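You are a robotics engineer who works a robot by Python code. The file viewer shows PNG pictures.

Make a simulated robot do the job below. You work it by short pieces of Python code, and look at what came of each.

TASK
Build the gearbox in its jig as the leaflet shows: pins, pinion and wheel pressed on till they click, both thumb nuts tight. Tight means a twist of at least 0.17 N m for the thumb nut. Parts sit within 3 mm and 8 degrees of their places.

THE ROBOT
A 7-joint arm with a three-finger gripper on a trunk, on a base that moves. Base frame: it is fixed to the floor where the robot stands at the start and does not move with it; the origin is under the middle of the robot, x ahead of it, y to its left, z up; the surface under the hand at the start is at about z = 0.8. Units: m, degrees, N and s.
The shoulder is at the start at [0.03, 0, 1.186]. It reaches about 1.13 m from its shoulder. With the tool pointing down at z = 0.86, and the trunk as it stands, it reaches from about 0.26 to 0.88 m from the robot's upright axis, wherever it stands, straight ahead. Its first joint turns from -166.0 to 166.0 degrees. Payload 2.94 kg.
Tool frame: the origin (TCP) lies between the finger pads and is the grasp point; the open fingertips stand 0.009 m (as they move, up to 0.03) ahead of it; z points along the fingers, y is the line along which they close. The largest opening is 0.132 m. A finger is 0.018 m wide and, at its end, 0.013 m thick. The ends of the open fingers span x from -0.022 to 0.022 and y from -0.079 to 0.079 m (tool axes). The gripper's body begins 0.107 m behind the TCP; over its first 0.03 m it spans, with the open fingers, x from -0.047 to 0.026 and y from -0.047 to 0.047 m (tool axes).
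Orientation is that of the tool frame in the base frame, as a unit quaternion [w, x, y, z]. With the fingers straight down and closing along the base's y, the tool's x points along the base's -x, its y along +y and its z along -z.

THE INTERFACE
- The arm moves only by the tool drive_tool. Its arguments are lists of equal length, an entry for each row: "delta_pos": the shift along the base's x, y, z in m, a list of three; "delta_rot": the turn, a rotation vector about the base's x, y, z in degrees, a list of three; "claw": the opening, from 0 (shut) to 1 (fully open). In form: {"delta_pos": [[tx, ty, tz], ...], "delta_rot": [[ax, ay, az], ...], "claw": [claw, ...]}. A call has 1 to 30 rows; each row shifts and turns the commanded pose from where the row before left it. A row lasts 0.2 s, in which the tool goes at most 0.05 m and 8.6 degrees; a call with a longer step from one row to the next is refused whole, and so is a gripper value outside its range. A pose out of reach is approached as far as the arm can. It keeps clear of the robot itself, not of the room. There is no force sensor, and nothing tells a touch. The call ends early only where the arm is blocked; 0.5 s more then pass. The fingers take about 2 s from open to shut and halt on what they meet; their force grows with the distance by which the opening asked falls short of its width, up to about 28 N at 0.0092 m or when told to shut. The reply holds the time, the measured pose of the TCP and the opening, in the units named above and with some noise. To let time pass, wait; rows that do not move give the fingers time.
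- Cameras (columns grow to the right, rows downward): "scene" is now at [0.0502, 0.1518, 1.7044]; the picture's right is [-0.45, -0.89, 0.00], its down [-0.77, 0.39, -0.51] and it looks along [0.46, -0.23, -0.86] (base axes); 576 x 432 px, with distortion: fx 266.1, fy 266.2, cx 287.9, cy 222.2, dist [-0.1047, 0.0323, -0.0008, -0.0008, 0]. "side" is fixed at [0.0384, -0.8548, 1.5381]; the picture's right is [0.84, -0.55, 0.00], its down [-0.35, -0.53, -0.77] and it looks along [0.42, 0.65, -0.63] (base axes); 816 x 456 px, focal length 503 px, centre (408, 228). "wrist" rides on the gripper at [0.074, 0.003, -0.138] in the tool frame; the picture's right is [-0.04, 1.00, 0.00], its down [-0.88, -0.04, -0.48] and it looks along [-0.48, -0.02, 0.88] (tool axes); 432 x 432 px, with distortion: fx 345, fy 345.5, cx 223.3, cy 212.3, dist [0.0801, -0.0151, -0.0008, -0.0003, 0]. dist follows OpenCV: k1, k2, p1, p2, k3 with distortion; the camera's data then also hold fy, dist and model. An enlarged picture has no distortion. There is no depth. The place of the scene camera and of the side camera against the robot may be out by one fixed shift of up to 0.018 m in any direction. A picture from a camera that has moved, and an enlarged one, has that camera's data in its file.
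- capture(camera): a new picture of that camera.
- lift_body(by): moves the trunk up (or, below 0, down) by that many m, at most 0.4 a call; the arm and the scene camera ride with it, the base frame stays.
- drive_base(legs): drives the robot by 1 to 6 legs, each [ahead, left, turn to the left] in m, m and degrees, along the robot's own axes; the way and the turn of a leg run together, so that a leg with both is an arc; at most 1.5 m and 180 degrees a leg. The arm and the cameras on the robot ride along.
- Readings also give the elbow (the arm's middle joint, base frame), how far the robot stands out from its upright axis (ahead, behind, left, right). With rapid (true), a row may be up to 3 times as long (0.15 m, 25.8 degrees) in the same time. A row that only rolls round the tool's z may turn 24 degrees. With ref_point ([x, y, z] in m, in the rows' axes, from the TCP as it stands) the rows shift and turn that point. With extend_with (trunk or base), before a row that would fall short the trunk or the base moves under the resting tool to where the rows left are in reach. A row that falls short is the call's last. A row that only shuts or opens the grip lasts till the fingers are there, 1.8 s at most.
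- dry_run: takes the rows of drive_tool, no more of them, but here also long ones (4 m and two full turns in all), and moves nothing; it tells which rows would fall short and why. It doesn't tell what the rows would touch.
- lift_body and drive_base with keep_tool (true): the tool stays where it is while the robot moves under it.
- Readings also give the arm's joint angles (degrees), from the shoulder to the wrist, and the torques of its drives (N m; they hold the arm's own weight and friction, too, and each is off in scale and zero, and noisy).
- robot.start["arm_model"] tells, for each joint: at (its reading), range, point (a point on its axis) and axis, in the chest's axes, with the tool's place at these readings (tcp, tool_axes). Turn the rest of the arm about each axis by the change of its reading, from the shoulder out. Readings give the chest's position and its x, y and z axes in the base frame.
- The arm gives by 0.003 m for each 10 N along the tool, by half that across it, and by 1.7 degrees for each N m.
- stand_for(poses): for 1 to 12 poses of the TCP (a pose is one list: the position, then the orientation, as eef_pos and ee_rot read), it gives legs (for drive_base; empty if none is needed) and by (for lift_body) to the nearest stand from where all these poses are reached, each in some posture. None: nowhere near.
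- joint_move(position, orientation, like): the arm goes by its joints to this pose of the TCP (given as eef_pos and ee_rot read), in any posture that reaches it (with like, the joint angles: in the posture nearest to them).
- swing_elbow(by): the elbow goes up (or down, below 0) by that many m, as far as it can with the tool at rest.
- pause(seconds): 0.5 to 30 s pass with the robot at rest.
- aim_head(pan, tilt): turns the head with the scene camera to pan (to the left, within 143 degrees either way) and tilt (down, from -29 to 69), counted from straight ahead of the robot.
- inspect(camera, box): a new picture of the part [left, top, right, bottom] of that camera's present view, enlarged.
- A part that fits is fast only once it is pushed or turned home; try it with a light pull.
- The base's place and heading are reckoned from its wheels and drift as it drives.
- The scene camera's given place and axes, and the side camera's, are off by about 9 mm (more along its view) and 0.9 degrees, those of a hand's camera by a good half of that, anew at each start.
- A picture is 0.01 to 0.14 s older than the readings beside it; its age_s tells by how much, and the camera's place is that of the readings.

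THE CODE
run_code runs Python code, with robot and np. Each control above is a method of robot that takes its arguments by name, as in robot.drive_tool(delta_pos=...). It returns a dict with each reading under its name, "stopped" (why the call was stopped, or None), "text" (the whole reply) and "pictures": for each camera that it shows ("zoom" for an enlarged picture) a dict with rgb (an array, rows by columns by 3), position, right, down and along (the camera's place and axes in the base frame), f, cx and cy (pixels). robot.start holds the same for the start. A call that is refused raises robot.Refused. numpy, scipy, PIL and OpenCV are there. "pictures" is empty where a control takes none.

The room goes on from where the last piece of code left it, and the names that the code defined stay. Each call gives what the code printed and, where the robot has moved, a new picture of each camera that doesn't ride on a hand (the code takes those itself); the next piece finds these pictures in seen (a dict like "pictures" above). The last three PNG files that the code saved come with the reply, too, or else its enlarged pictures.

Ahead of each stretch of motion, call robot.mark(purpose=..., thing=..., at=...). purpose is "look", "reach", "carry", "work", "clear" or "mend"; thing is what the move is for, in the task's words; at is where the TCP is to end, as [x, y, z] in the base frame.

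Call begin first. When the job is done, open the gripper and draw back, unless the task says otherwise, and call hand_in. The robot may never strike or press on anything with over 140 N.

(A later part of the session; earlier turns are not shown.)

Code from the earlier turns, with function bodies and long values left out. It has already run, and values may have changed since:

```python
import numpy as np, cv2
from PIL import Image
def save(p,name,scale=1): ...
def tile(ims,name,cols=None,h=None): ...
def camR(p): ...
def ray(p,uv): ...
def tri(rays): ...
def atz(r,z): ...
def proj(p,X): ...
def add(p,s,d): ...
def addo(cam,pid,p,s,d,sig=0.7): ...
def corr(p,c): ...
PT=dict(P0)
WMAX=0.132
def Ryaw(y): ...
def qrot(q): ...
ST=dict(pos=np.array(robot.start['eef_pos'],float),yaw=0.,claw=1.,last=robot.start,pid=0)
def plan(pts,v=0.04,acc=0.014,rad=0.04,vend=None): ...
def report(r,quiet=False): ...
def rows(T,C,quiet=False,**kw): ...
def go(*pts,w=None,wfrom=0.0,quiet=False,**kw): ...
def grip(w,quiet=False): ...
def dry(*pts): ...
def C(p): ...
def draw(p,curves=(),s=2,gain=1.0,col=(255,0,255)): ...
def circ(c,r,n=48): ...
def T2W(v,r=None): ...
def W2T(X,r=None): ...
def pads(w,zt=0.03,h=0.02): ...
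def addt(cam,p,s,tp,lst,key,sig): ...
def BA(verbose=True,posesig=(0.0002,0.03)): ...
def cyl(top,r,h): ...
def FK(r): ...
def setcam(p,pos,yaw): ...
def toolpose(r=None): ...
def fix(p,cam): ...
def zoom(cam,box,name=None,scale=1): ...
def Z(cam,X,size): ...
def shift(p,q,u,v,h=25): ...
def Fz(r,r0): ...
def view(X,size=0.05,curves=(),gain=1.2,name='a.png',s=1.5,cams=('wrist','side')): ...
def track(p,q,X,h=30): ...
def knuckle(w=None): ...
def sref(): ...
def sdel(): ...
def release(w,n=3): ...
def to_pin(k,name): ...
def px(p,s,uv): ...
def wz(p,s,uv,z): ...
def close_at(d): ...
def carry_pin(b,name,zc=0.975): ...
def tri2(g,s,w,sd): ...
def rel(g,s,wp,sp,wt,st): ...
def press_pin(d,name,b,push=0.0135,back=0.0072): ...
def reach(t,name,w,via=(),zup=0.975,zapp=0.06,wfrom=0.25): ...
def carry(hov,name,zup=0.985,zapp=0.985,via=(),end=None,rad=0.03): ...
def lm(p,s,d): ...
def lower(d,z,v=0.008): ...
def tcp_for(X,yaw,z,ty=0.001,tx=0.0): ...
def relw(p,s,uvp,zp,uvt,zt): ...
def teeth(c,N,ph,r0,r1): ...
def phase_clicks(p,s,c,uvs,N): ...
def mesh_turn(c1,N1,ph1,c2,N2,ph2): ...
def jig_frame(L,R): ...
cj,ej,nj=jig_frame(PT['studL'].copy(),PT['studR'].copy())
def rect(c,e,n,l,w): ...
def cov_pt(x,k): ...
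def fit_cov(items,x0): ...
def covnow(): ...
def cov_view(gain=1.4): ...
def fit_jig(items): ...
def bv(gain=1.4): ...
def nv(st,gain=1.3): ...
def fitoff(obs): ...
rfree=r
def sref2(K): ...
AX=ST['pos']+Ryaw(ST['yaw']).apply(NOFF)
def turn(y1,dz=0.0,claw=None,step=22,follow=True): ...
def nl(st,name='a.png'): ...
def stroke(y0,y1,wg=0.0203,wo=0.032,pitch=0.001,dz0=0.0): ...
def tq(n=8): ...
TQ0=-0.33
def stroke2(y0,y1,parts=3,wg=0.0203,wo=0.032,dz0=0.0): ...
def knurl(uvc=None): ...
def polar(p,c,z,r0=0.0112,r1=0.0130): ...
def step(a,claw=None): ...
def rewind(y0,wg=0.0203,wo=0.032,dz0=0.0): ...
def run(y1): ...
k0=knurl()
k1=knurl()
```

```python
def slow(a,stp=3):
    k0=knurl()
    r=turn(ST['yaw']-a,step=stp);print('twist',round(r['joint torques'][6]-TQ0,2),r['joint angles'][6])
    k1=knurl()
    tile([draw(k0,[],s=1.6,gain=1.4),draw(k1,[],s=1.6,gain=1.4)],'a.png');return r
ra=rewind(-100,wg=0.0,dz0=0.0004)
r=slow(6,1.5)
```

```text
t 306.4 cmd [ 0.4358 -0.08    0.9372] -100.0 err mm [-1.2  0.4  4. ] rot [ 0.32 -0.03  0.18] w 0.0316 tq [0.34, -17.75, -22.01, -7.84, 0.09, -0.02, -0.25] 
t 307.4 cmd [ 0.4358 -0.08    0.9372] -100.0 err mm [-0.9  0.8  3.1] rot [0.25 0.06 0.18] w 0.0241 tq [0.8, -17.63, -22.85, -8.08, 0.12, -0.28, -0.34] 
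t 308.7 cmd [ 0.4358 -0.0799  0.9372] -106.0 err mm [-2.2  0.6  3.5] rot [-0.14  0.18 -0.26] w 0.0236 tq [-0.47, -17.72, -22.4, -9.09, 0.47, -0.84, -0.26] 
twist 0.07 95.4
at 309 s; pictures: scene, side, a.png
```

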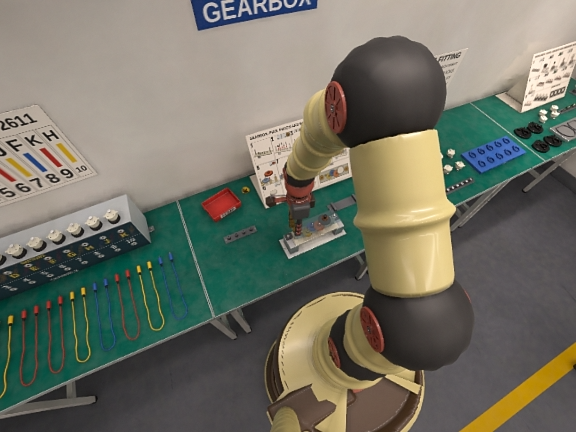

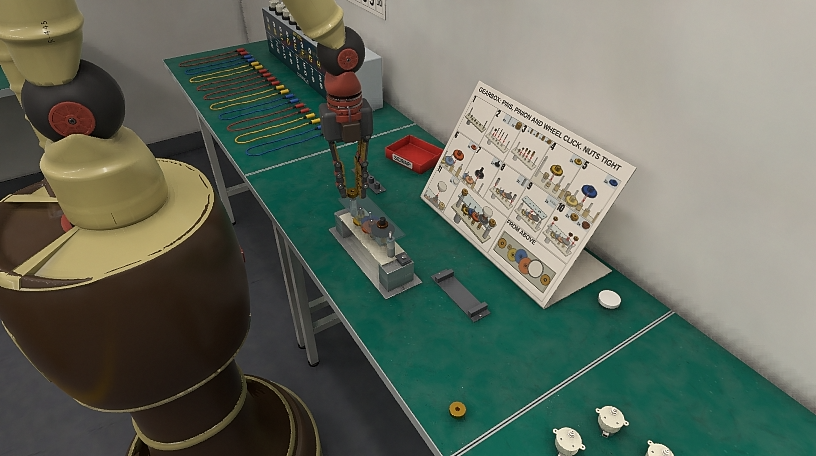

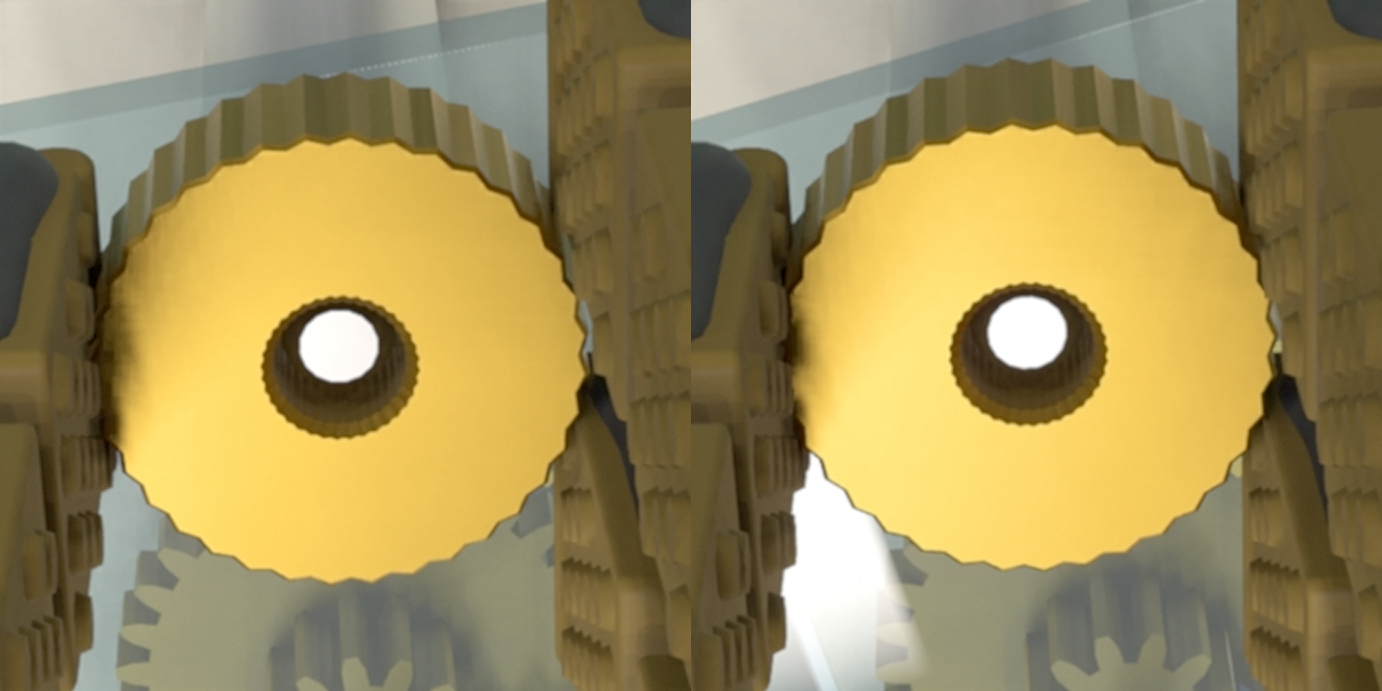

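```python
k0=knurl()
r=turn(ST['yaw']-45,step=15);print('twist',round(r['joint torques'][6]-TQ0,2),r['joint angles'][6])
k1=knurl();s1=Z('side',PT['studL'],.05)
tile([draw(k0,[],s=1.6,gain=1.4),draw(k1,[],s=1.6,gain=1.4)],'a.png')
```

```text
t 310.2 cmd [ 0.436  -0.0797  0.9372] -151.0 err mm [-1.8  2.2  3.4] rot [-0.28  0.16 -0.04] w 0.0238 tq [0.61, -17.8, -20.81, -6.06, 0.13, 0.34, -0.23] 
twist 0.1 140.2
at 310 s; pictures: scene, side, a.png
```

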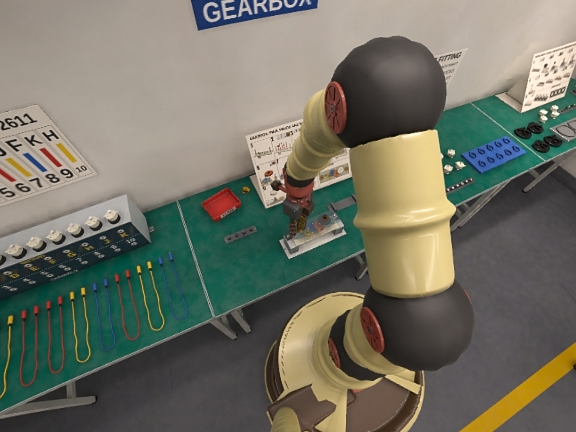

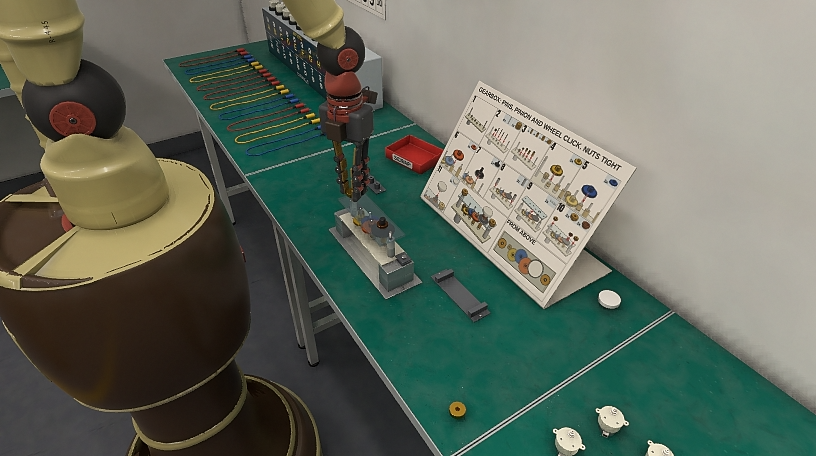

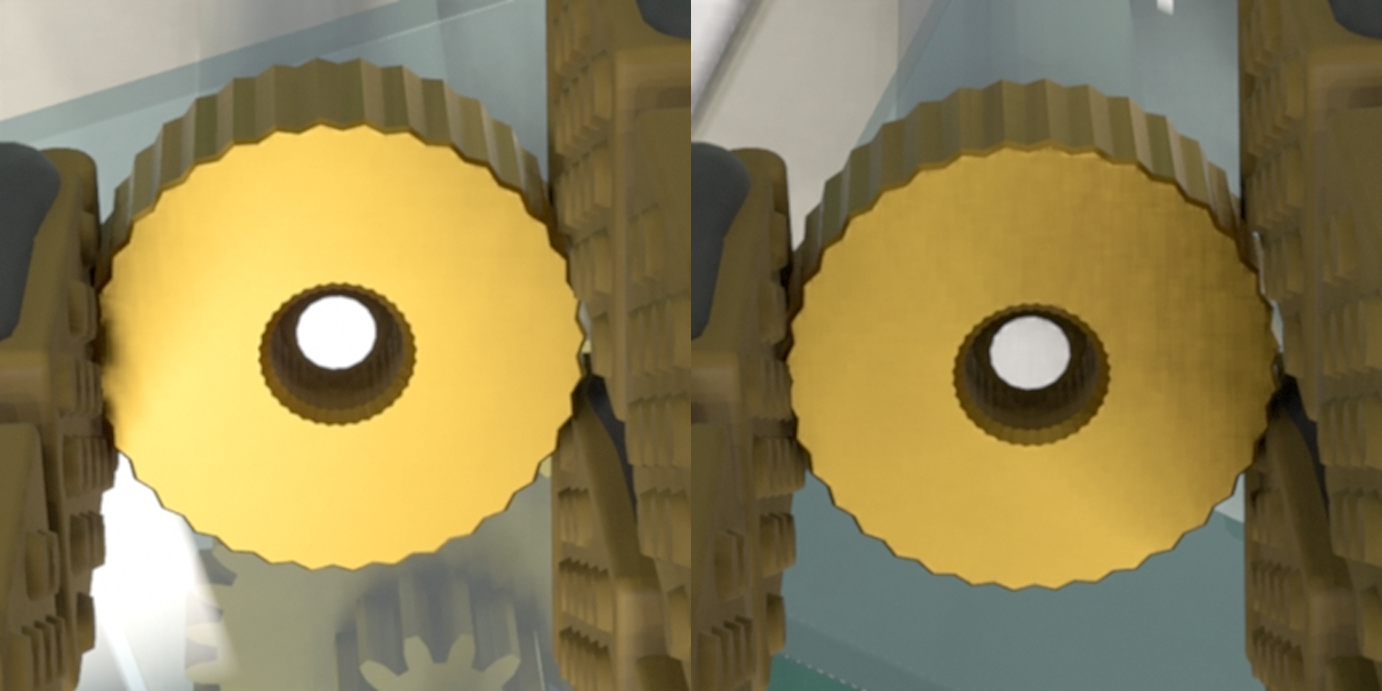

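```python
def phase(p):
    """world angle (mod 10 deg) of the knurl, and the nut's centre, from the rim's outline"""
    im=p['rgb'].astype(float);yel=(im[...,0]-im[...,2])
    return None
k0=k1
r=turn(ST['yaw']-25,step=12.5);print('twist',round(r['joint torques'][6]-TQ0,2),r['joint angles'][6])
k1=knurl()
tile([draw(k0,[],s=1.6,gain=1.4),draw(k1,[],s=1.6,gain=1.4)],'a.png')
```

```text
t 311.0 cmd [ 0.4362 -0.0796  0.9372] -176.0 err mm [-2.5  1.7  3.2] rot [-0.23 -0.01  0.01] w 0.0238 tq [-0.59, -17.17, -21.23, -6.41, 0.68, 0.47, -0.22] 
twist 0.11 165.2
at 311 s; pictures: scene, side, a.png
```

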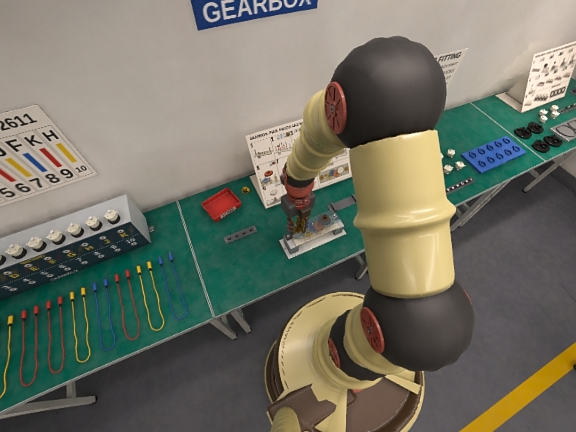

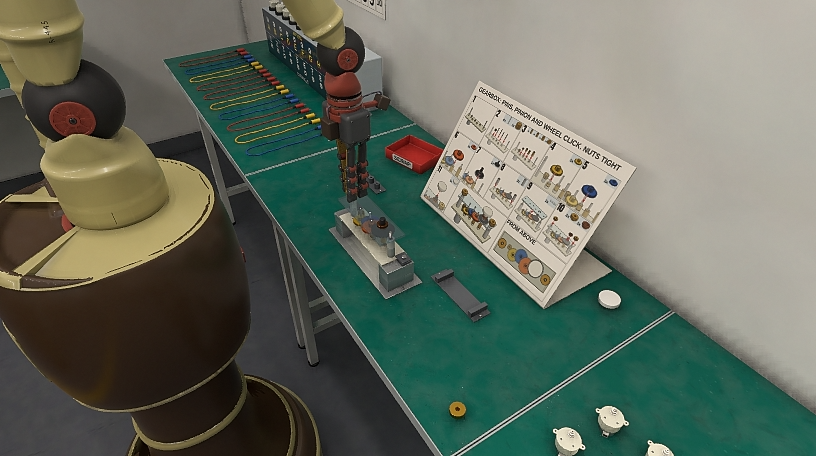

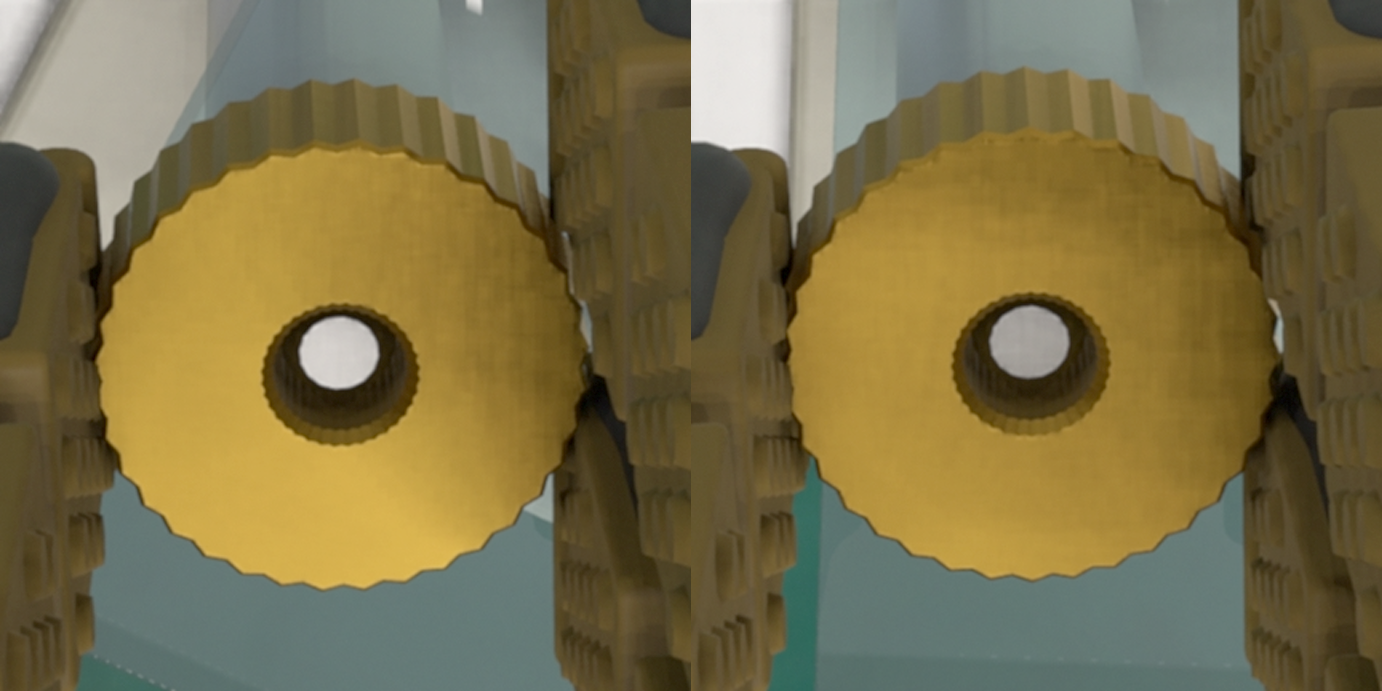

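```python
ra=ST['last'];p0=ST['pos'].copy();k0=knurl()
robot.mark(purpose='work',thing='thumb nut',at=[p0[0],p0[1],p0[2]+0.0065])
r=go([p0[0],p0[1],p0[2]+0.0065],v=0.003,acc=0.003,vend=0.003);print('F vs free',Fz(r,rfree),'vs before',Fz(r,ra))
k1=knurl()
tile([draw(k0,[],s=1.6,gain=1.4),draw(k1,[],s=1.6,gain=1.4)],'a.png')
```

```text
t 312.3 cmd [ 0.4362 -0.0796  0.9437] -176.0 err mm [-2.8  1.  -2.3] rot [-0.23 -0.01 -0.1 ] w 0.0238 tq [0.87, -22.84, -26.24, -7.36, -0.03, 1.55, -0.2] 
F vs free [  5.6   0.6 -15. ] vs before [  5.    3.5 -16.5]
at 312 s; pictures: scene, side, a.png
```

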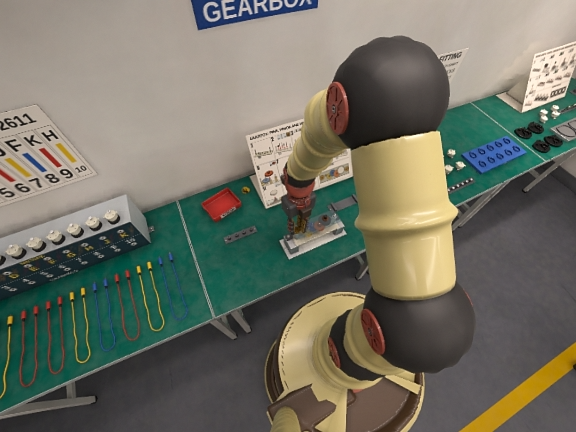

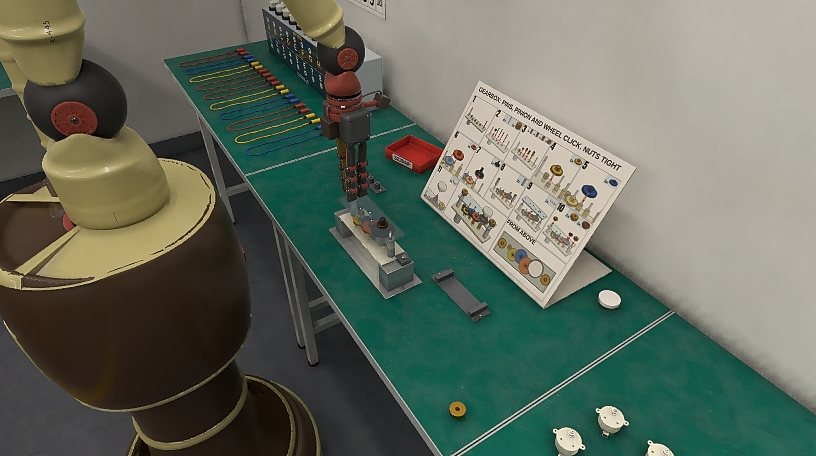

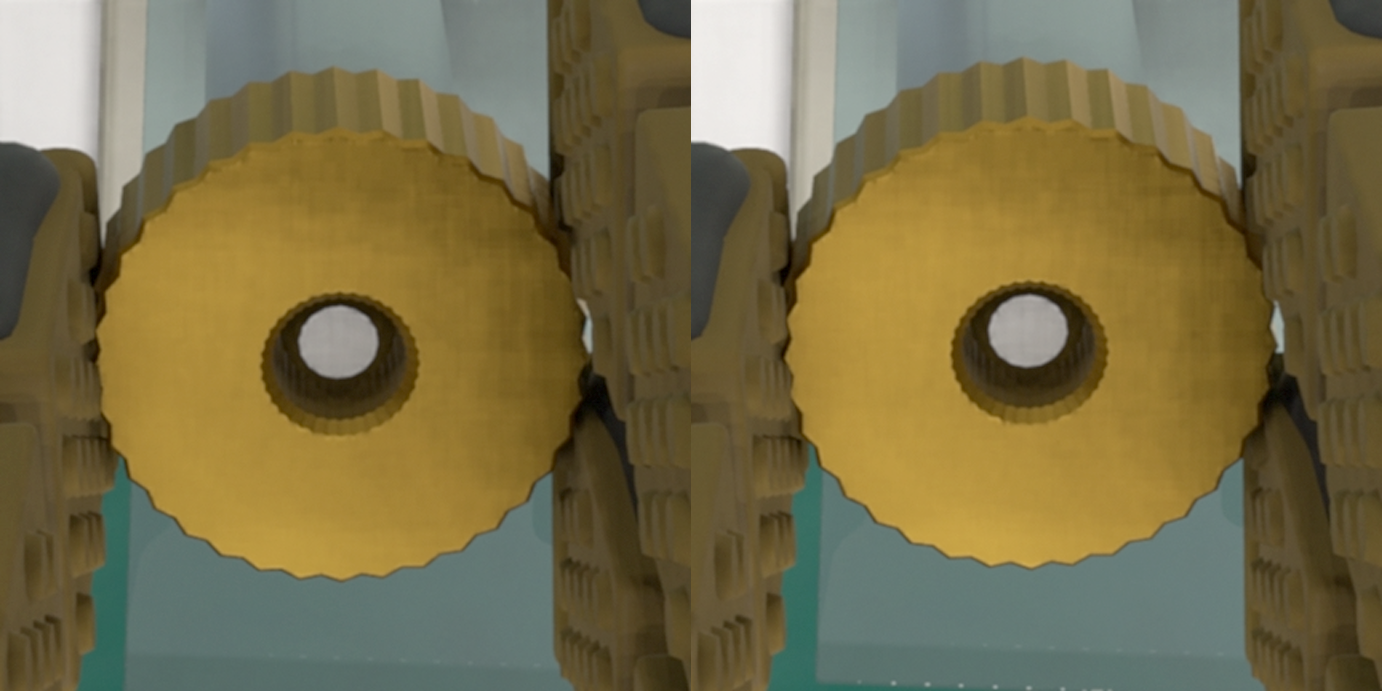

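```python
k0=k1
for i in range(2):
    r=robot.pause(seconds=0.7);print(r['eef_pos'],r['joint torques'],Fz(r,rfree))
k1=knurl()
tile([draw(k0,[],s=1.6,gain=1.4),draw(k1,[],s=1.6,gain=1.4)],'a.png')
```

```text
[0.4334, -0.0786, 0.9415] [0.99, -22.2, -25.74, -7.36, -0.02, 1.57, -0.21] [  5.6   0.7 -13.8]
[0.4334, -0.0786, 0.9416] [0.94, -22.84, -25.67, -7.14, -0.02, 1.57, -0.23] [  5.7   0.6 -14.4]
at 314 s; pictures: scene, side, a.png
```

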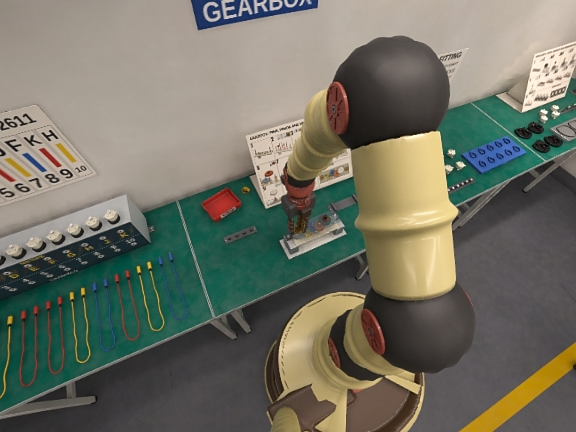

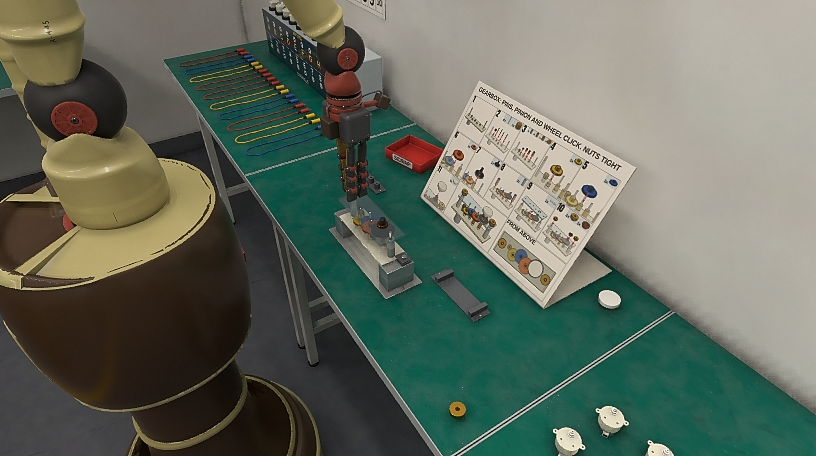

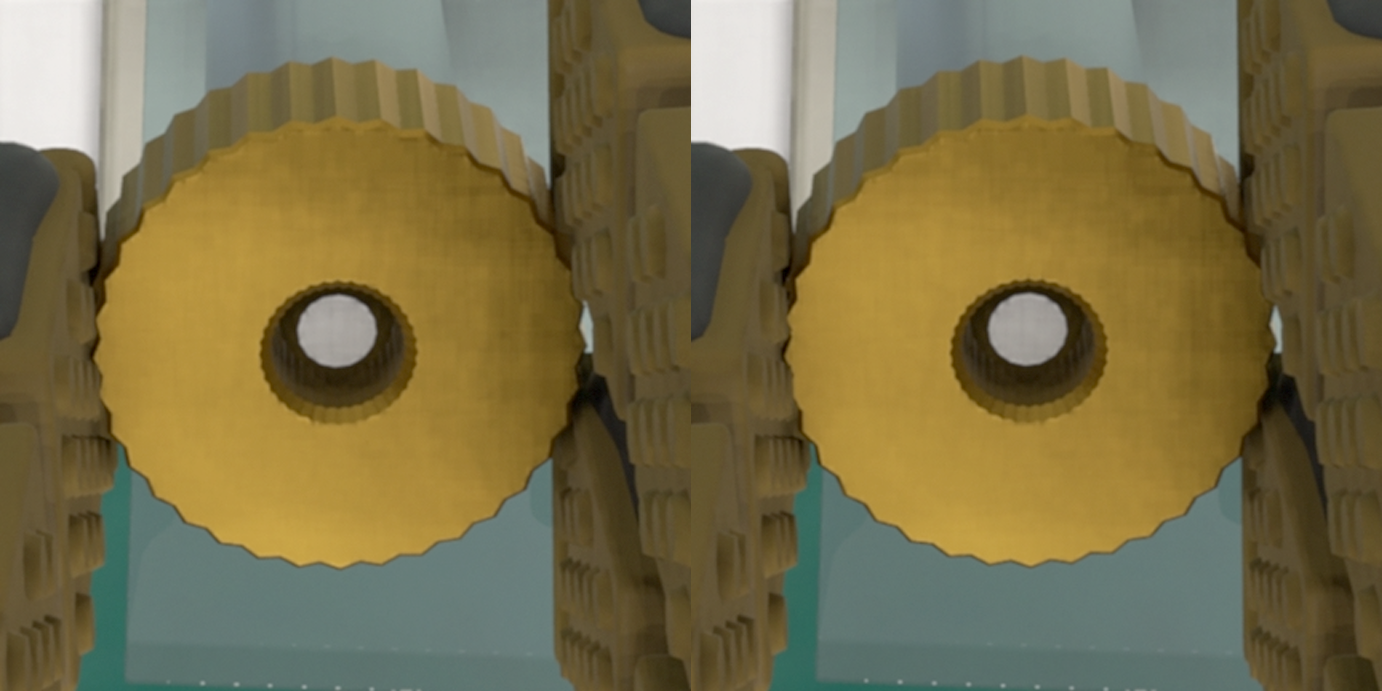

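```python
p0=ST['pos'].copy()
robot.mark(purpose='work',thing='thumb nut',at=[p0[0],p0[1],0.9345])
rows([[p0[0],p0[1],0.9405,ST['yaw']],[p0[0],p0[1],0.9382,ST['yaw']]],[0,0],True)
ra=rewind(-85,wg=0.0,dz0=0.9345-0.9382)
KS=[knurl()];TW=[]
for i in range(6):
    r=turn(ST['yaw']-4,step=2);TW.append(r['joint torques'][6]-TQ0);KS.append(knurl())
print(np.round(TW,2))
tile([draw(k,[],s=1,gain=1.4) for k in KS],'a.png',cols=4)
```

```text
t 317.2 cmd [ 0.4358 -0.0801  0.9345] -85.0 err mm [-0.3  2.1  4. ] rot [0.   0.   0.27] w 0.0315 tq [-0.33, -18.5, -21.7, -7.12, 0.09, 0.02, -0.3] 
t 318.2 cmd [ 0.4358 -0.0801  0.9345] -85.0 err mm [-2.  -0.3  2.3] rot [-0.01  0.16  0.27] w 0.0236 tq [-0.21, -18.55, -23.41, -8.49, 0.17, -0.32, -0.3] 
t 319.2 cmd [ 0.4358 -0.0801  0.9345] -89.0 err mm [-2.1  0.2  2.2] rot [0.08 0.08 0.46] w 0.0236 tq [0.0, -19.25, -23.95, -8.64, 0.01, -0.58, 0.07] 
t 319.9 cmd [ 0.4358 -0.08    0.9345] -93.0 err mm [-1.6  1.2  2.9] rot [0.09 0.24 0.41] w 0.0239 tq [1.11, -18.96, -24.22, -8.9, 0.24, -0.34, 0.0] 
t 320.7 cmd [ 0.4358 -0.08    0.9345] -97.0 err mm [-1.5  1.2  2.7] rot [0.27 0.39 0.03] w 0.0239 tq [0.89, -19.44, -24.35, -9.32, 0.25, -0.61, -0.2] 
t 321.4 cmd [ 0.4358 -0.08    0.9345] -101.0 err mm [-1.6  0.8  2.4] rot [0.19 0.31 0.29] w 0.0239 tq [0.72, -20.88, -25.04, -9.8, 0.12, -0.8, -0.13] 
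t 322.5 cmd [ 0.4358 -0.0799  0.9345] -105.0 err mm [-2.1  0.5  1.9] rot [-0.16  0.02  0.21] w 0.0239 tq [1.01, -21.46, -25.02, -8.22, 0.16, 0.37, -0.1] 
t 323.2 cmd [ 0.4358 -0.0799  0.9345] -109.0 err mm [-1.9  0.5  1.9] rot [0.  0.  0.7] w 0.0239 tq [1.38, -21.59, -24.81, -7.74, 0.26, 0.53, -0.23] 
[0.4  0.33 0.13 0.2  0.23 0.1 ]
at 323 s; pictures: scene, side, a.png
```

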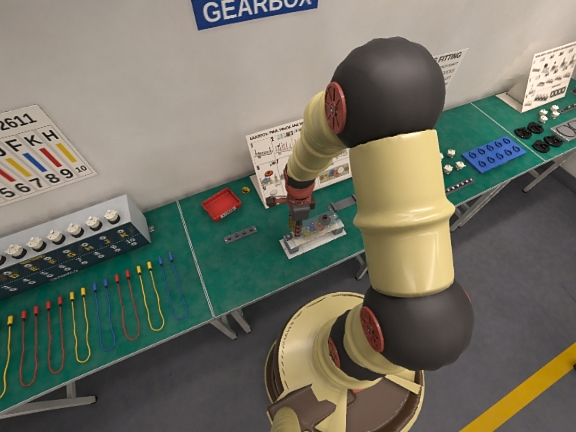

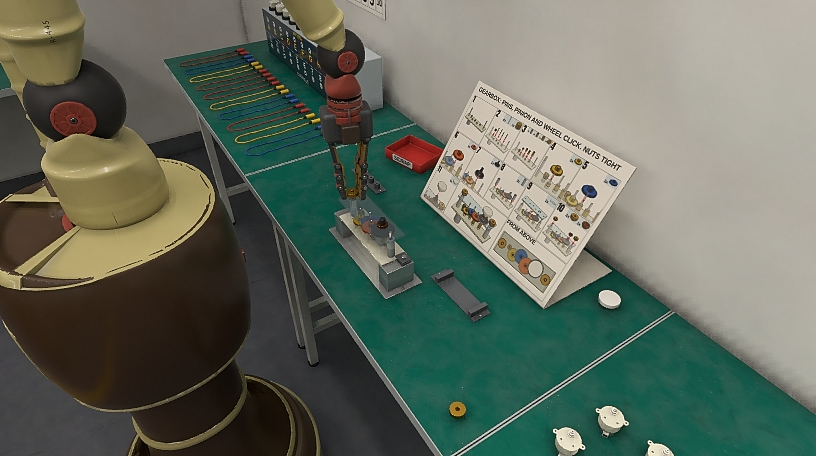

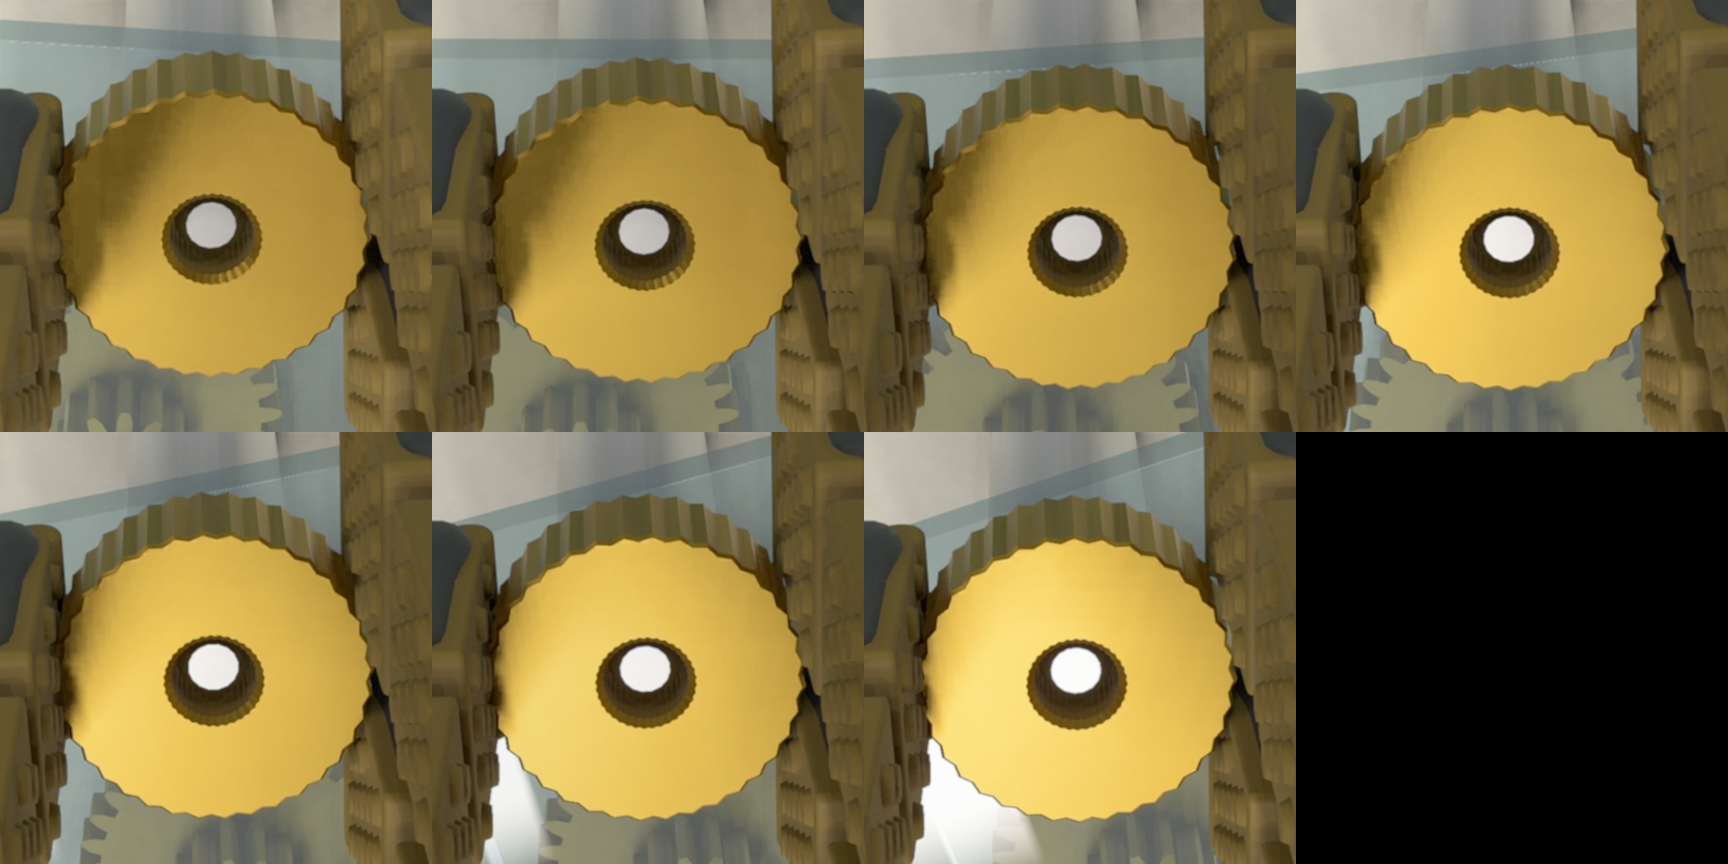

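```python
p0=ST['pos'].copy()
robot.mark(purpose='clear',thing='thumb nut',at=[p0[0],p0[1],0.975])
release(0.036)
t=tcp_for(PT['nutB']+[-0.0005,0.0007,0],-66,0.8315,ty=0.0005,tx=0.0)
r=reach(t,'thumb nut',0.042,via=[[0.39,-0.33,0.98,-80]],zup=0.985,zapp=0.90)
print(r['joint angles'])
g=view(PT['nutB'],0.06,[circ(PT['nutB'],.0125),PT['nutB']]+pads(0.042))
s=Z('side',cj+[0,0,0.03],0.2);Image.fromarray(draw(s,[],s=2,gain=1.2)).save('b.png')
```

```text
t 330.2 cmd [ 0.3535 -0.5457  0.8315] -66.0 err mm [-1.3 -0.   3. ] rot [-0.16  0.38  0.08] w 0.0415 tq [0.34, -31.55, -26.3, -8.92, 0.12, 0.23, -0.32] 
[59.3, 35.4, 32.9, 75.7, -0.4, 35.8, 6.9]
at 330 s; pictures: scene, side, a.png, b.png
```

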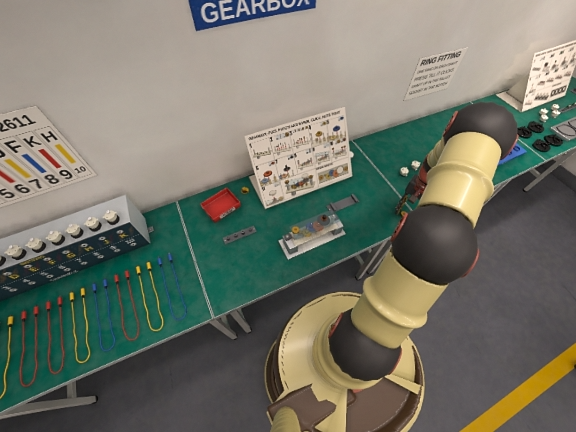

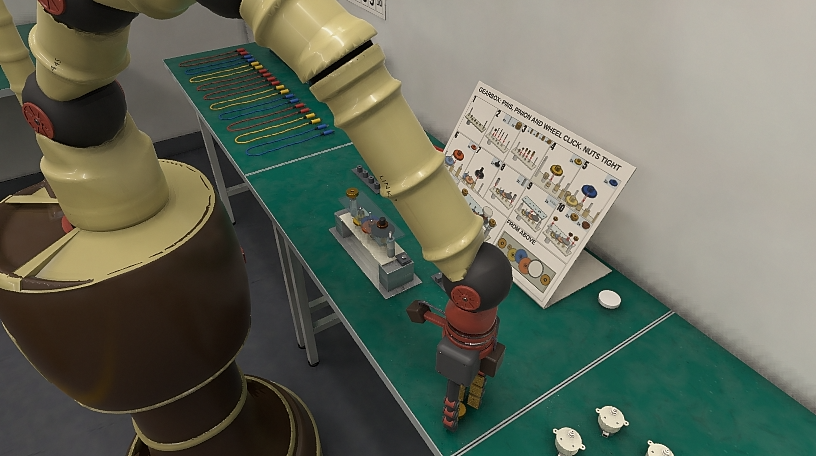

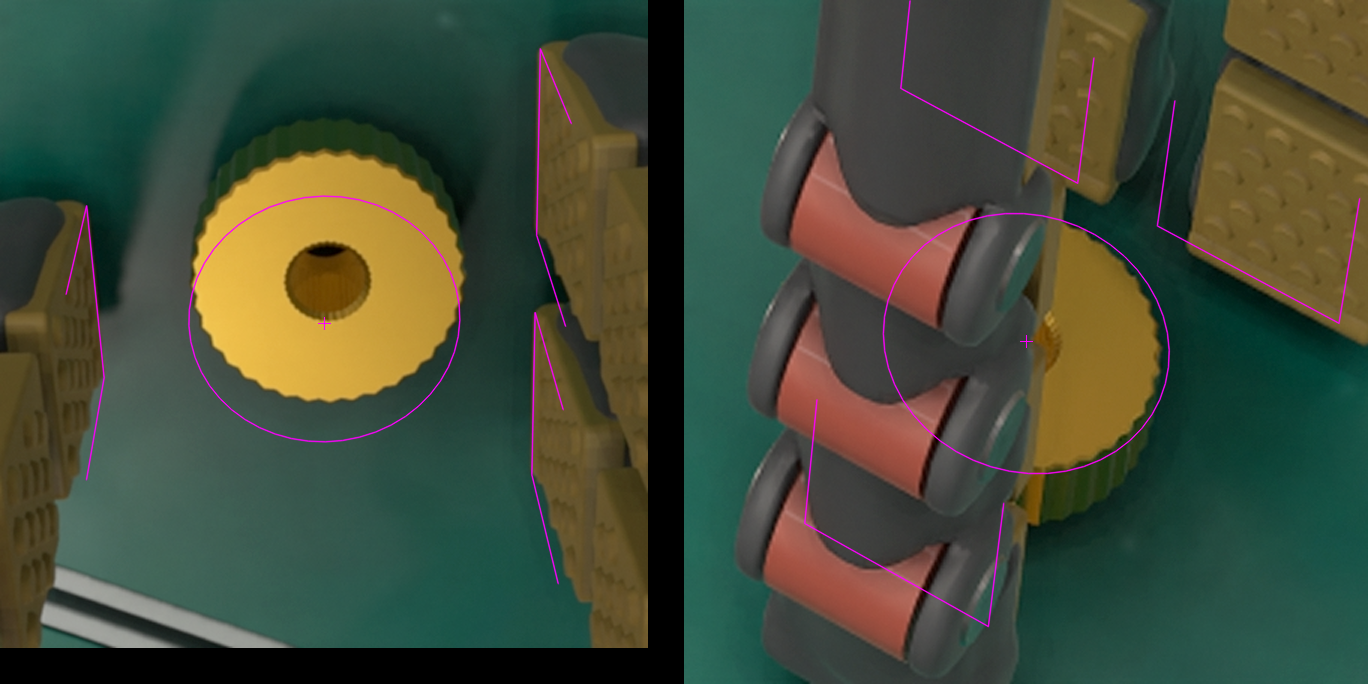

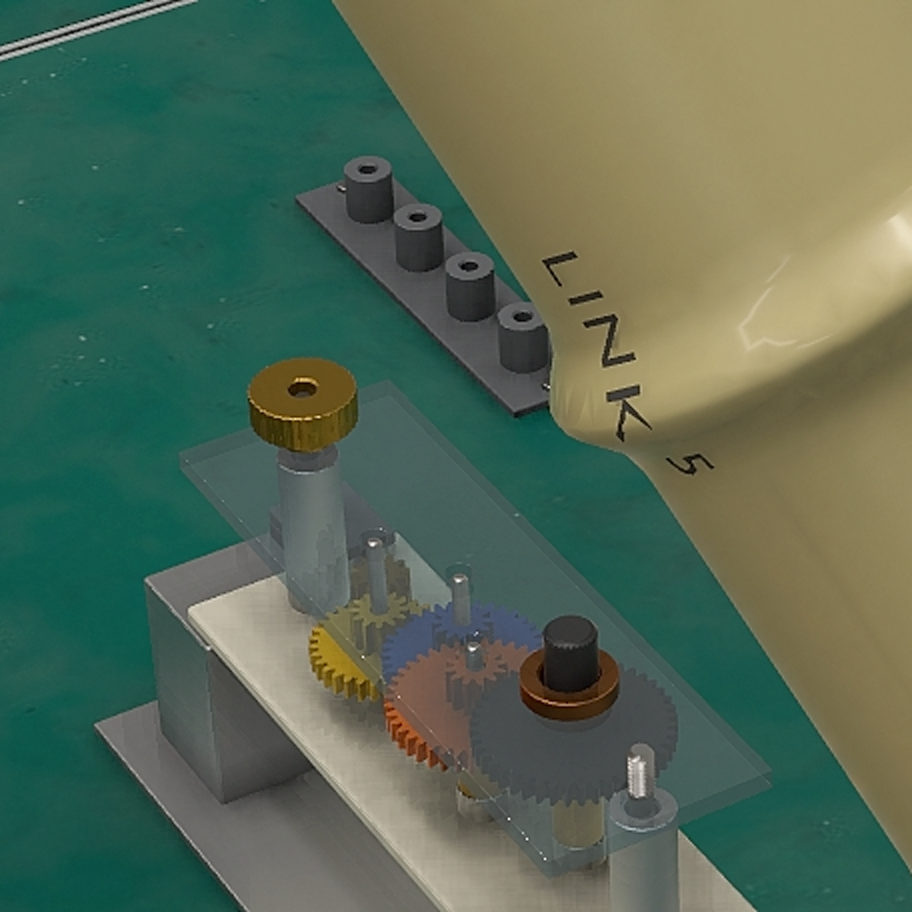

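```python
N=wz(g[0],1.5,(328,281),0.8085);nt=W2T(N);print(nt*1e3)
d=Ryaw(-66).apply([nt[0]-0.0001,nt[1]-0.0005,0]);d[2]=0.0003
r=close_at(d);zgB=ST['pos'][2]
NT=np.array([0.0,0.00045,zgB-0.8085])
hov=tcp_for(PT['studR']+[0.0004,0.0003,0],-66,0.970,ty=0.00045,tx=0.0)
r=carry(hov,'thumb nut',zup=0.90,zapp=0.98,via=[[0.385,-0.42,0.98]],end=[hov[0],hov[1],0.941])
print(r['joint angles'],r["joints allow a turn about the tool's z of"])
gz=[Z('wrist',PT[k],.03) for k in ['t2','t3','bs']]+[Z('wrist',PT['studR']+[0,0,-.012],.025),Z('wrist',T2W(NT),.02),Z('side',PT['studR']+[0,0,.012],.07)]
cur=[PT[k] for k in ['t2','t3','studR']]+[circ(PT['bs'],.006),circ(np.r_[PT['studR'][:2],0.9],.003),circ(np.r_[PT['studR'][:2],0.8953],.007),T2W(NT)]
tile([draw(i,cur,s=1,gain=1.3) for i in gz],'a.png',cols=3)
```

```text
[ 3.3314  1.2047 23.    ]
t 331.6 cmd [ 0.3528 -0.5425  0.8318] -66.0 err mm [-1.3 -0.   2.1] rot [-0.07  0.32  0.08] w 0.0239 tq [-0.02, -31.92, -26.66, -8.77, 0.16, 0.13, -0.33] 
t 335.4 cmd [ 0.4321 -0.2331  0.97  ] -66.0 err mm [-0.9  1.4  4.4] rot [-0.07  0.32  0.08] w 0.0239 tq [0.62, -20.86, -23.71, -8.23, 0.27, 0.08, -0.41] 
[30.1, 3.3, 36.7, 104.9, -0.1, 35.1, 35.8] [130.0, -200.0]
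at 335 s; pictures: scene, side, a.png
```

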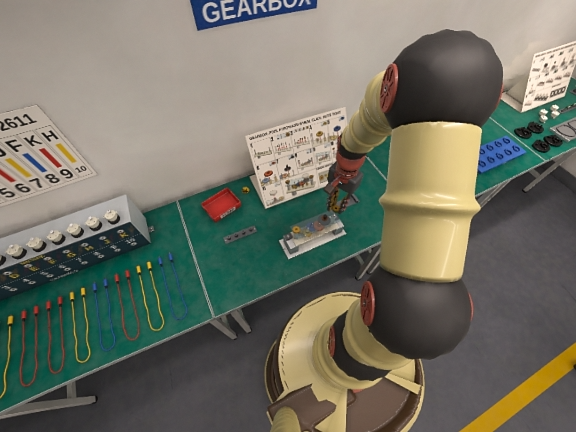

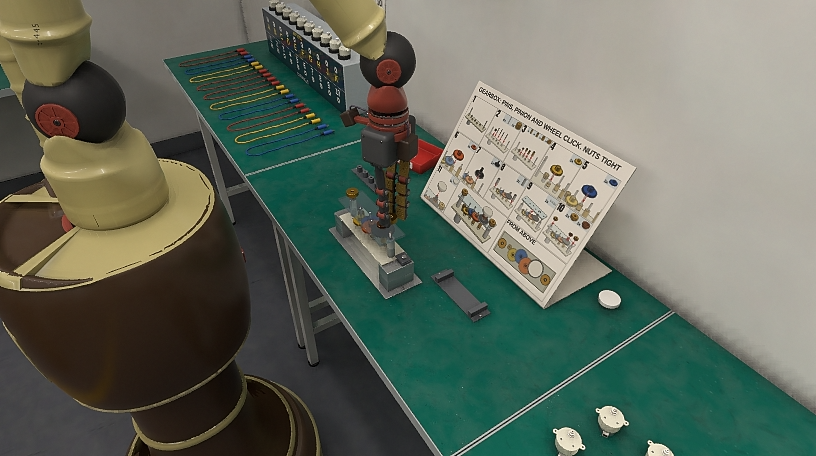

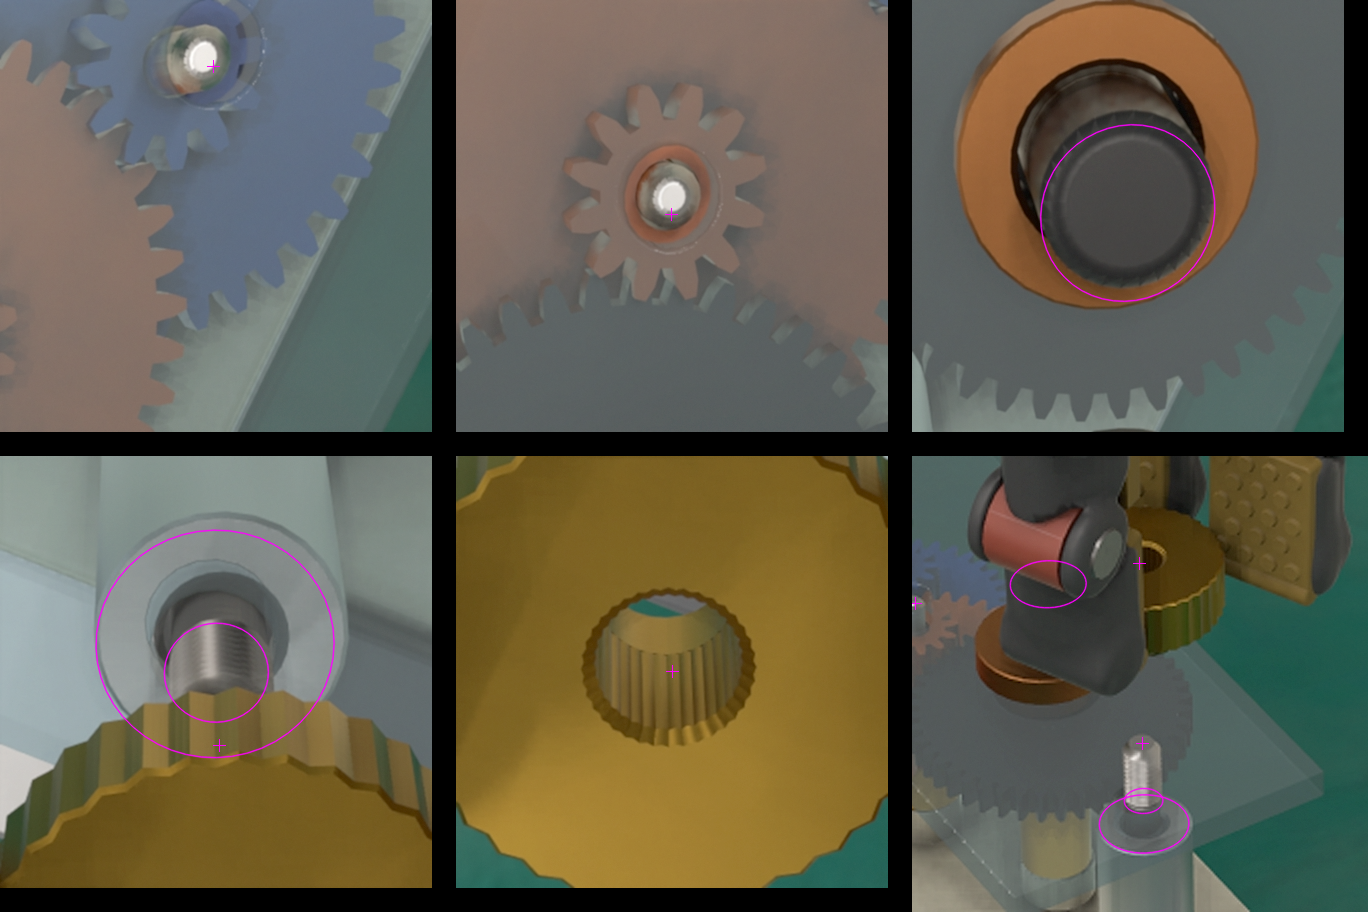

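```python
N=wz(gz[4],1,(212.5,211),T2W(NT)[2]);print('nut in tool',W2T(N)*1e3)
for dz in (0,-0.001,-0.002):
    S=wz(gz[3],1,(220,213),0.9+dz);P_=wz(gz[3],1,(222,173),0.8953+dz);B=wz(gz[2],1,(1128-912,203),0.9166+dz)
    print(dz,np.round((S-N)*1e3,2),np.round((P_-N)*1e3,2),'shaft-stud',np.round((B-S)*1e3,2))
```

```text
nut in tool [ 0.2138  0.3107 23.3   ]
0 [ -0.04  -0.15 -46.7 ] [ -0.14   0.64 -51.4 ] shaft-stud [ 5.28 36.82 16.6 ]
-0.001 [  0.11  -0.48 -47.7 ] [  0.     0.32 -52.4 ] shaft-stud [ 5.33 36.99 16.6 ]
-0.002 [  0.26  -0.81 -48.7 ] [  0.15   0.01 -53.4 ] shaft-stud [ 5.37 37.15 16.6 ]
at 335 s; pictures: none, as the robot has not moved
```

```python
rfree=ST['last']
r=lower([0.0001,-0.00045],0.9408,v=0.006)
g=nl('studR')
p=Z('wrist',(PT['studR']+PT['bs'])/2,.075);Image.fromarray(draw(p,[],s=2,gain=1.4)).save('b.png')
```

```text
t 337.1 cmd [ 0.4322 -0.2336  0.9408] -66.0 err mm [-1.2  1.6  3.7] rot [-0.16  0.38  0.08] w 0.0239 tq [0.71, -21.18, -24.33, -9.21, 0.21, -0.47, -0.41] 
F [-1.6  1.3  0.6]
at 337 s; pictures: scene, side, a.png, b.png
```

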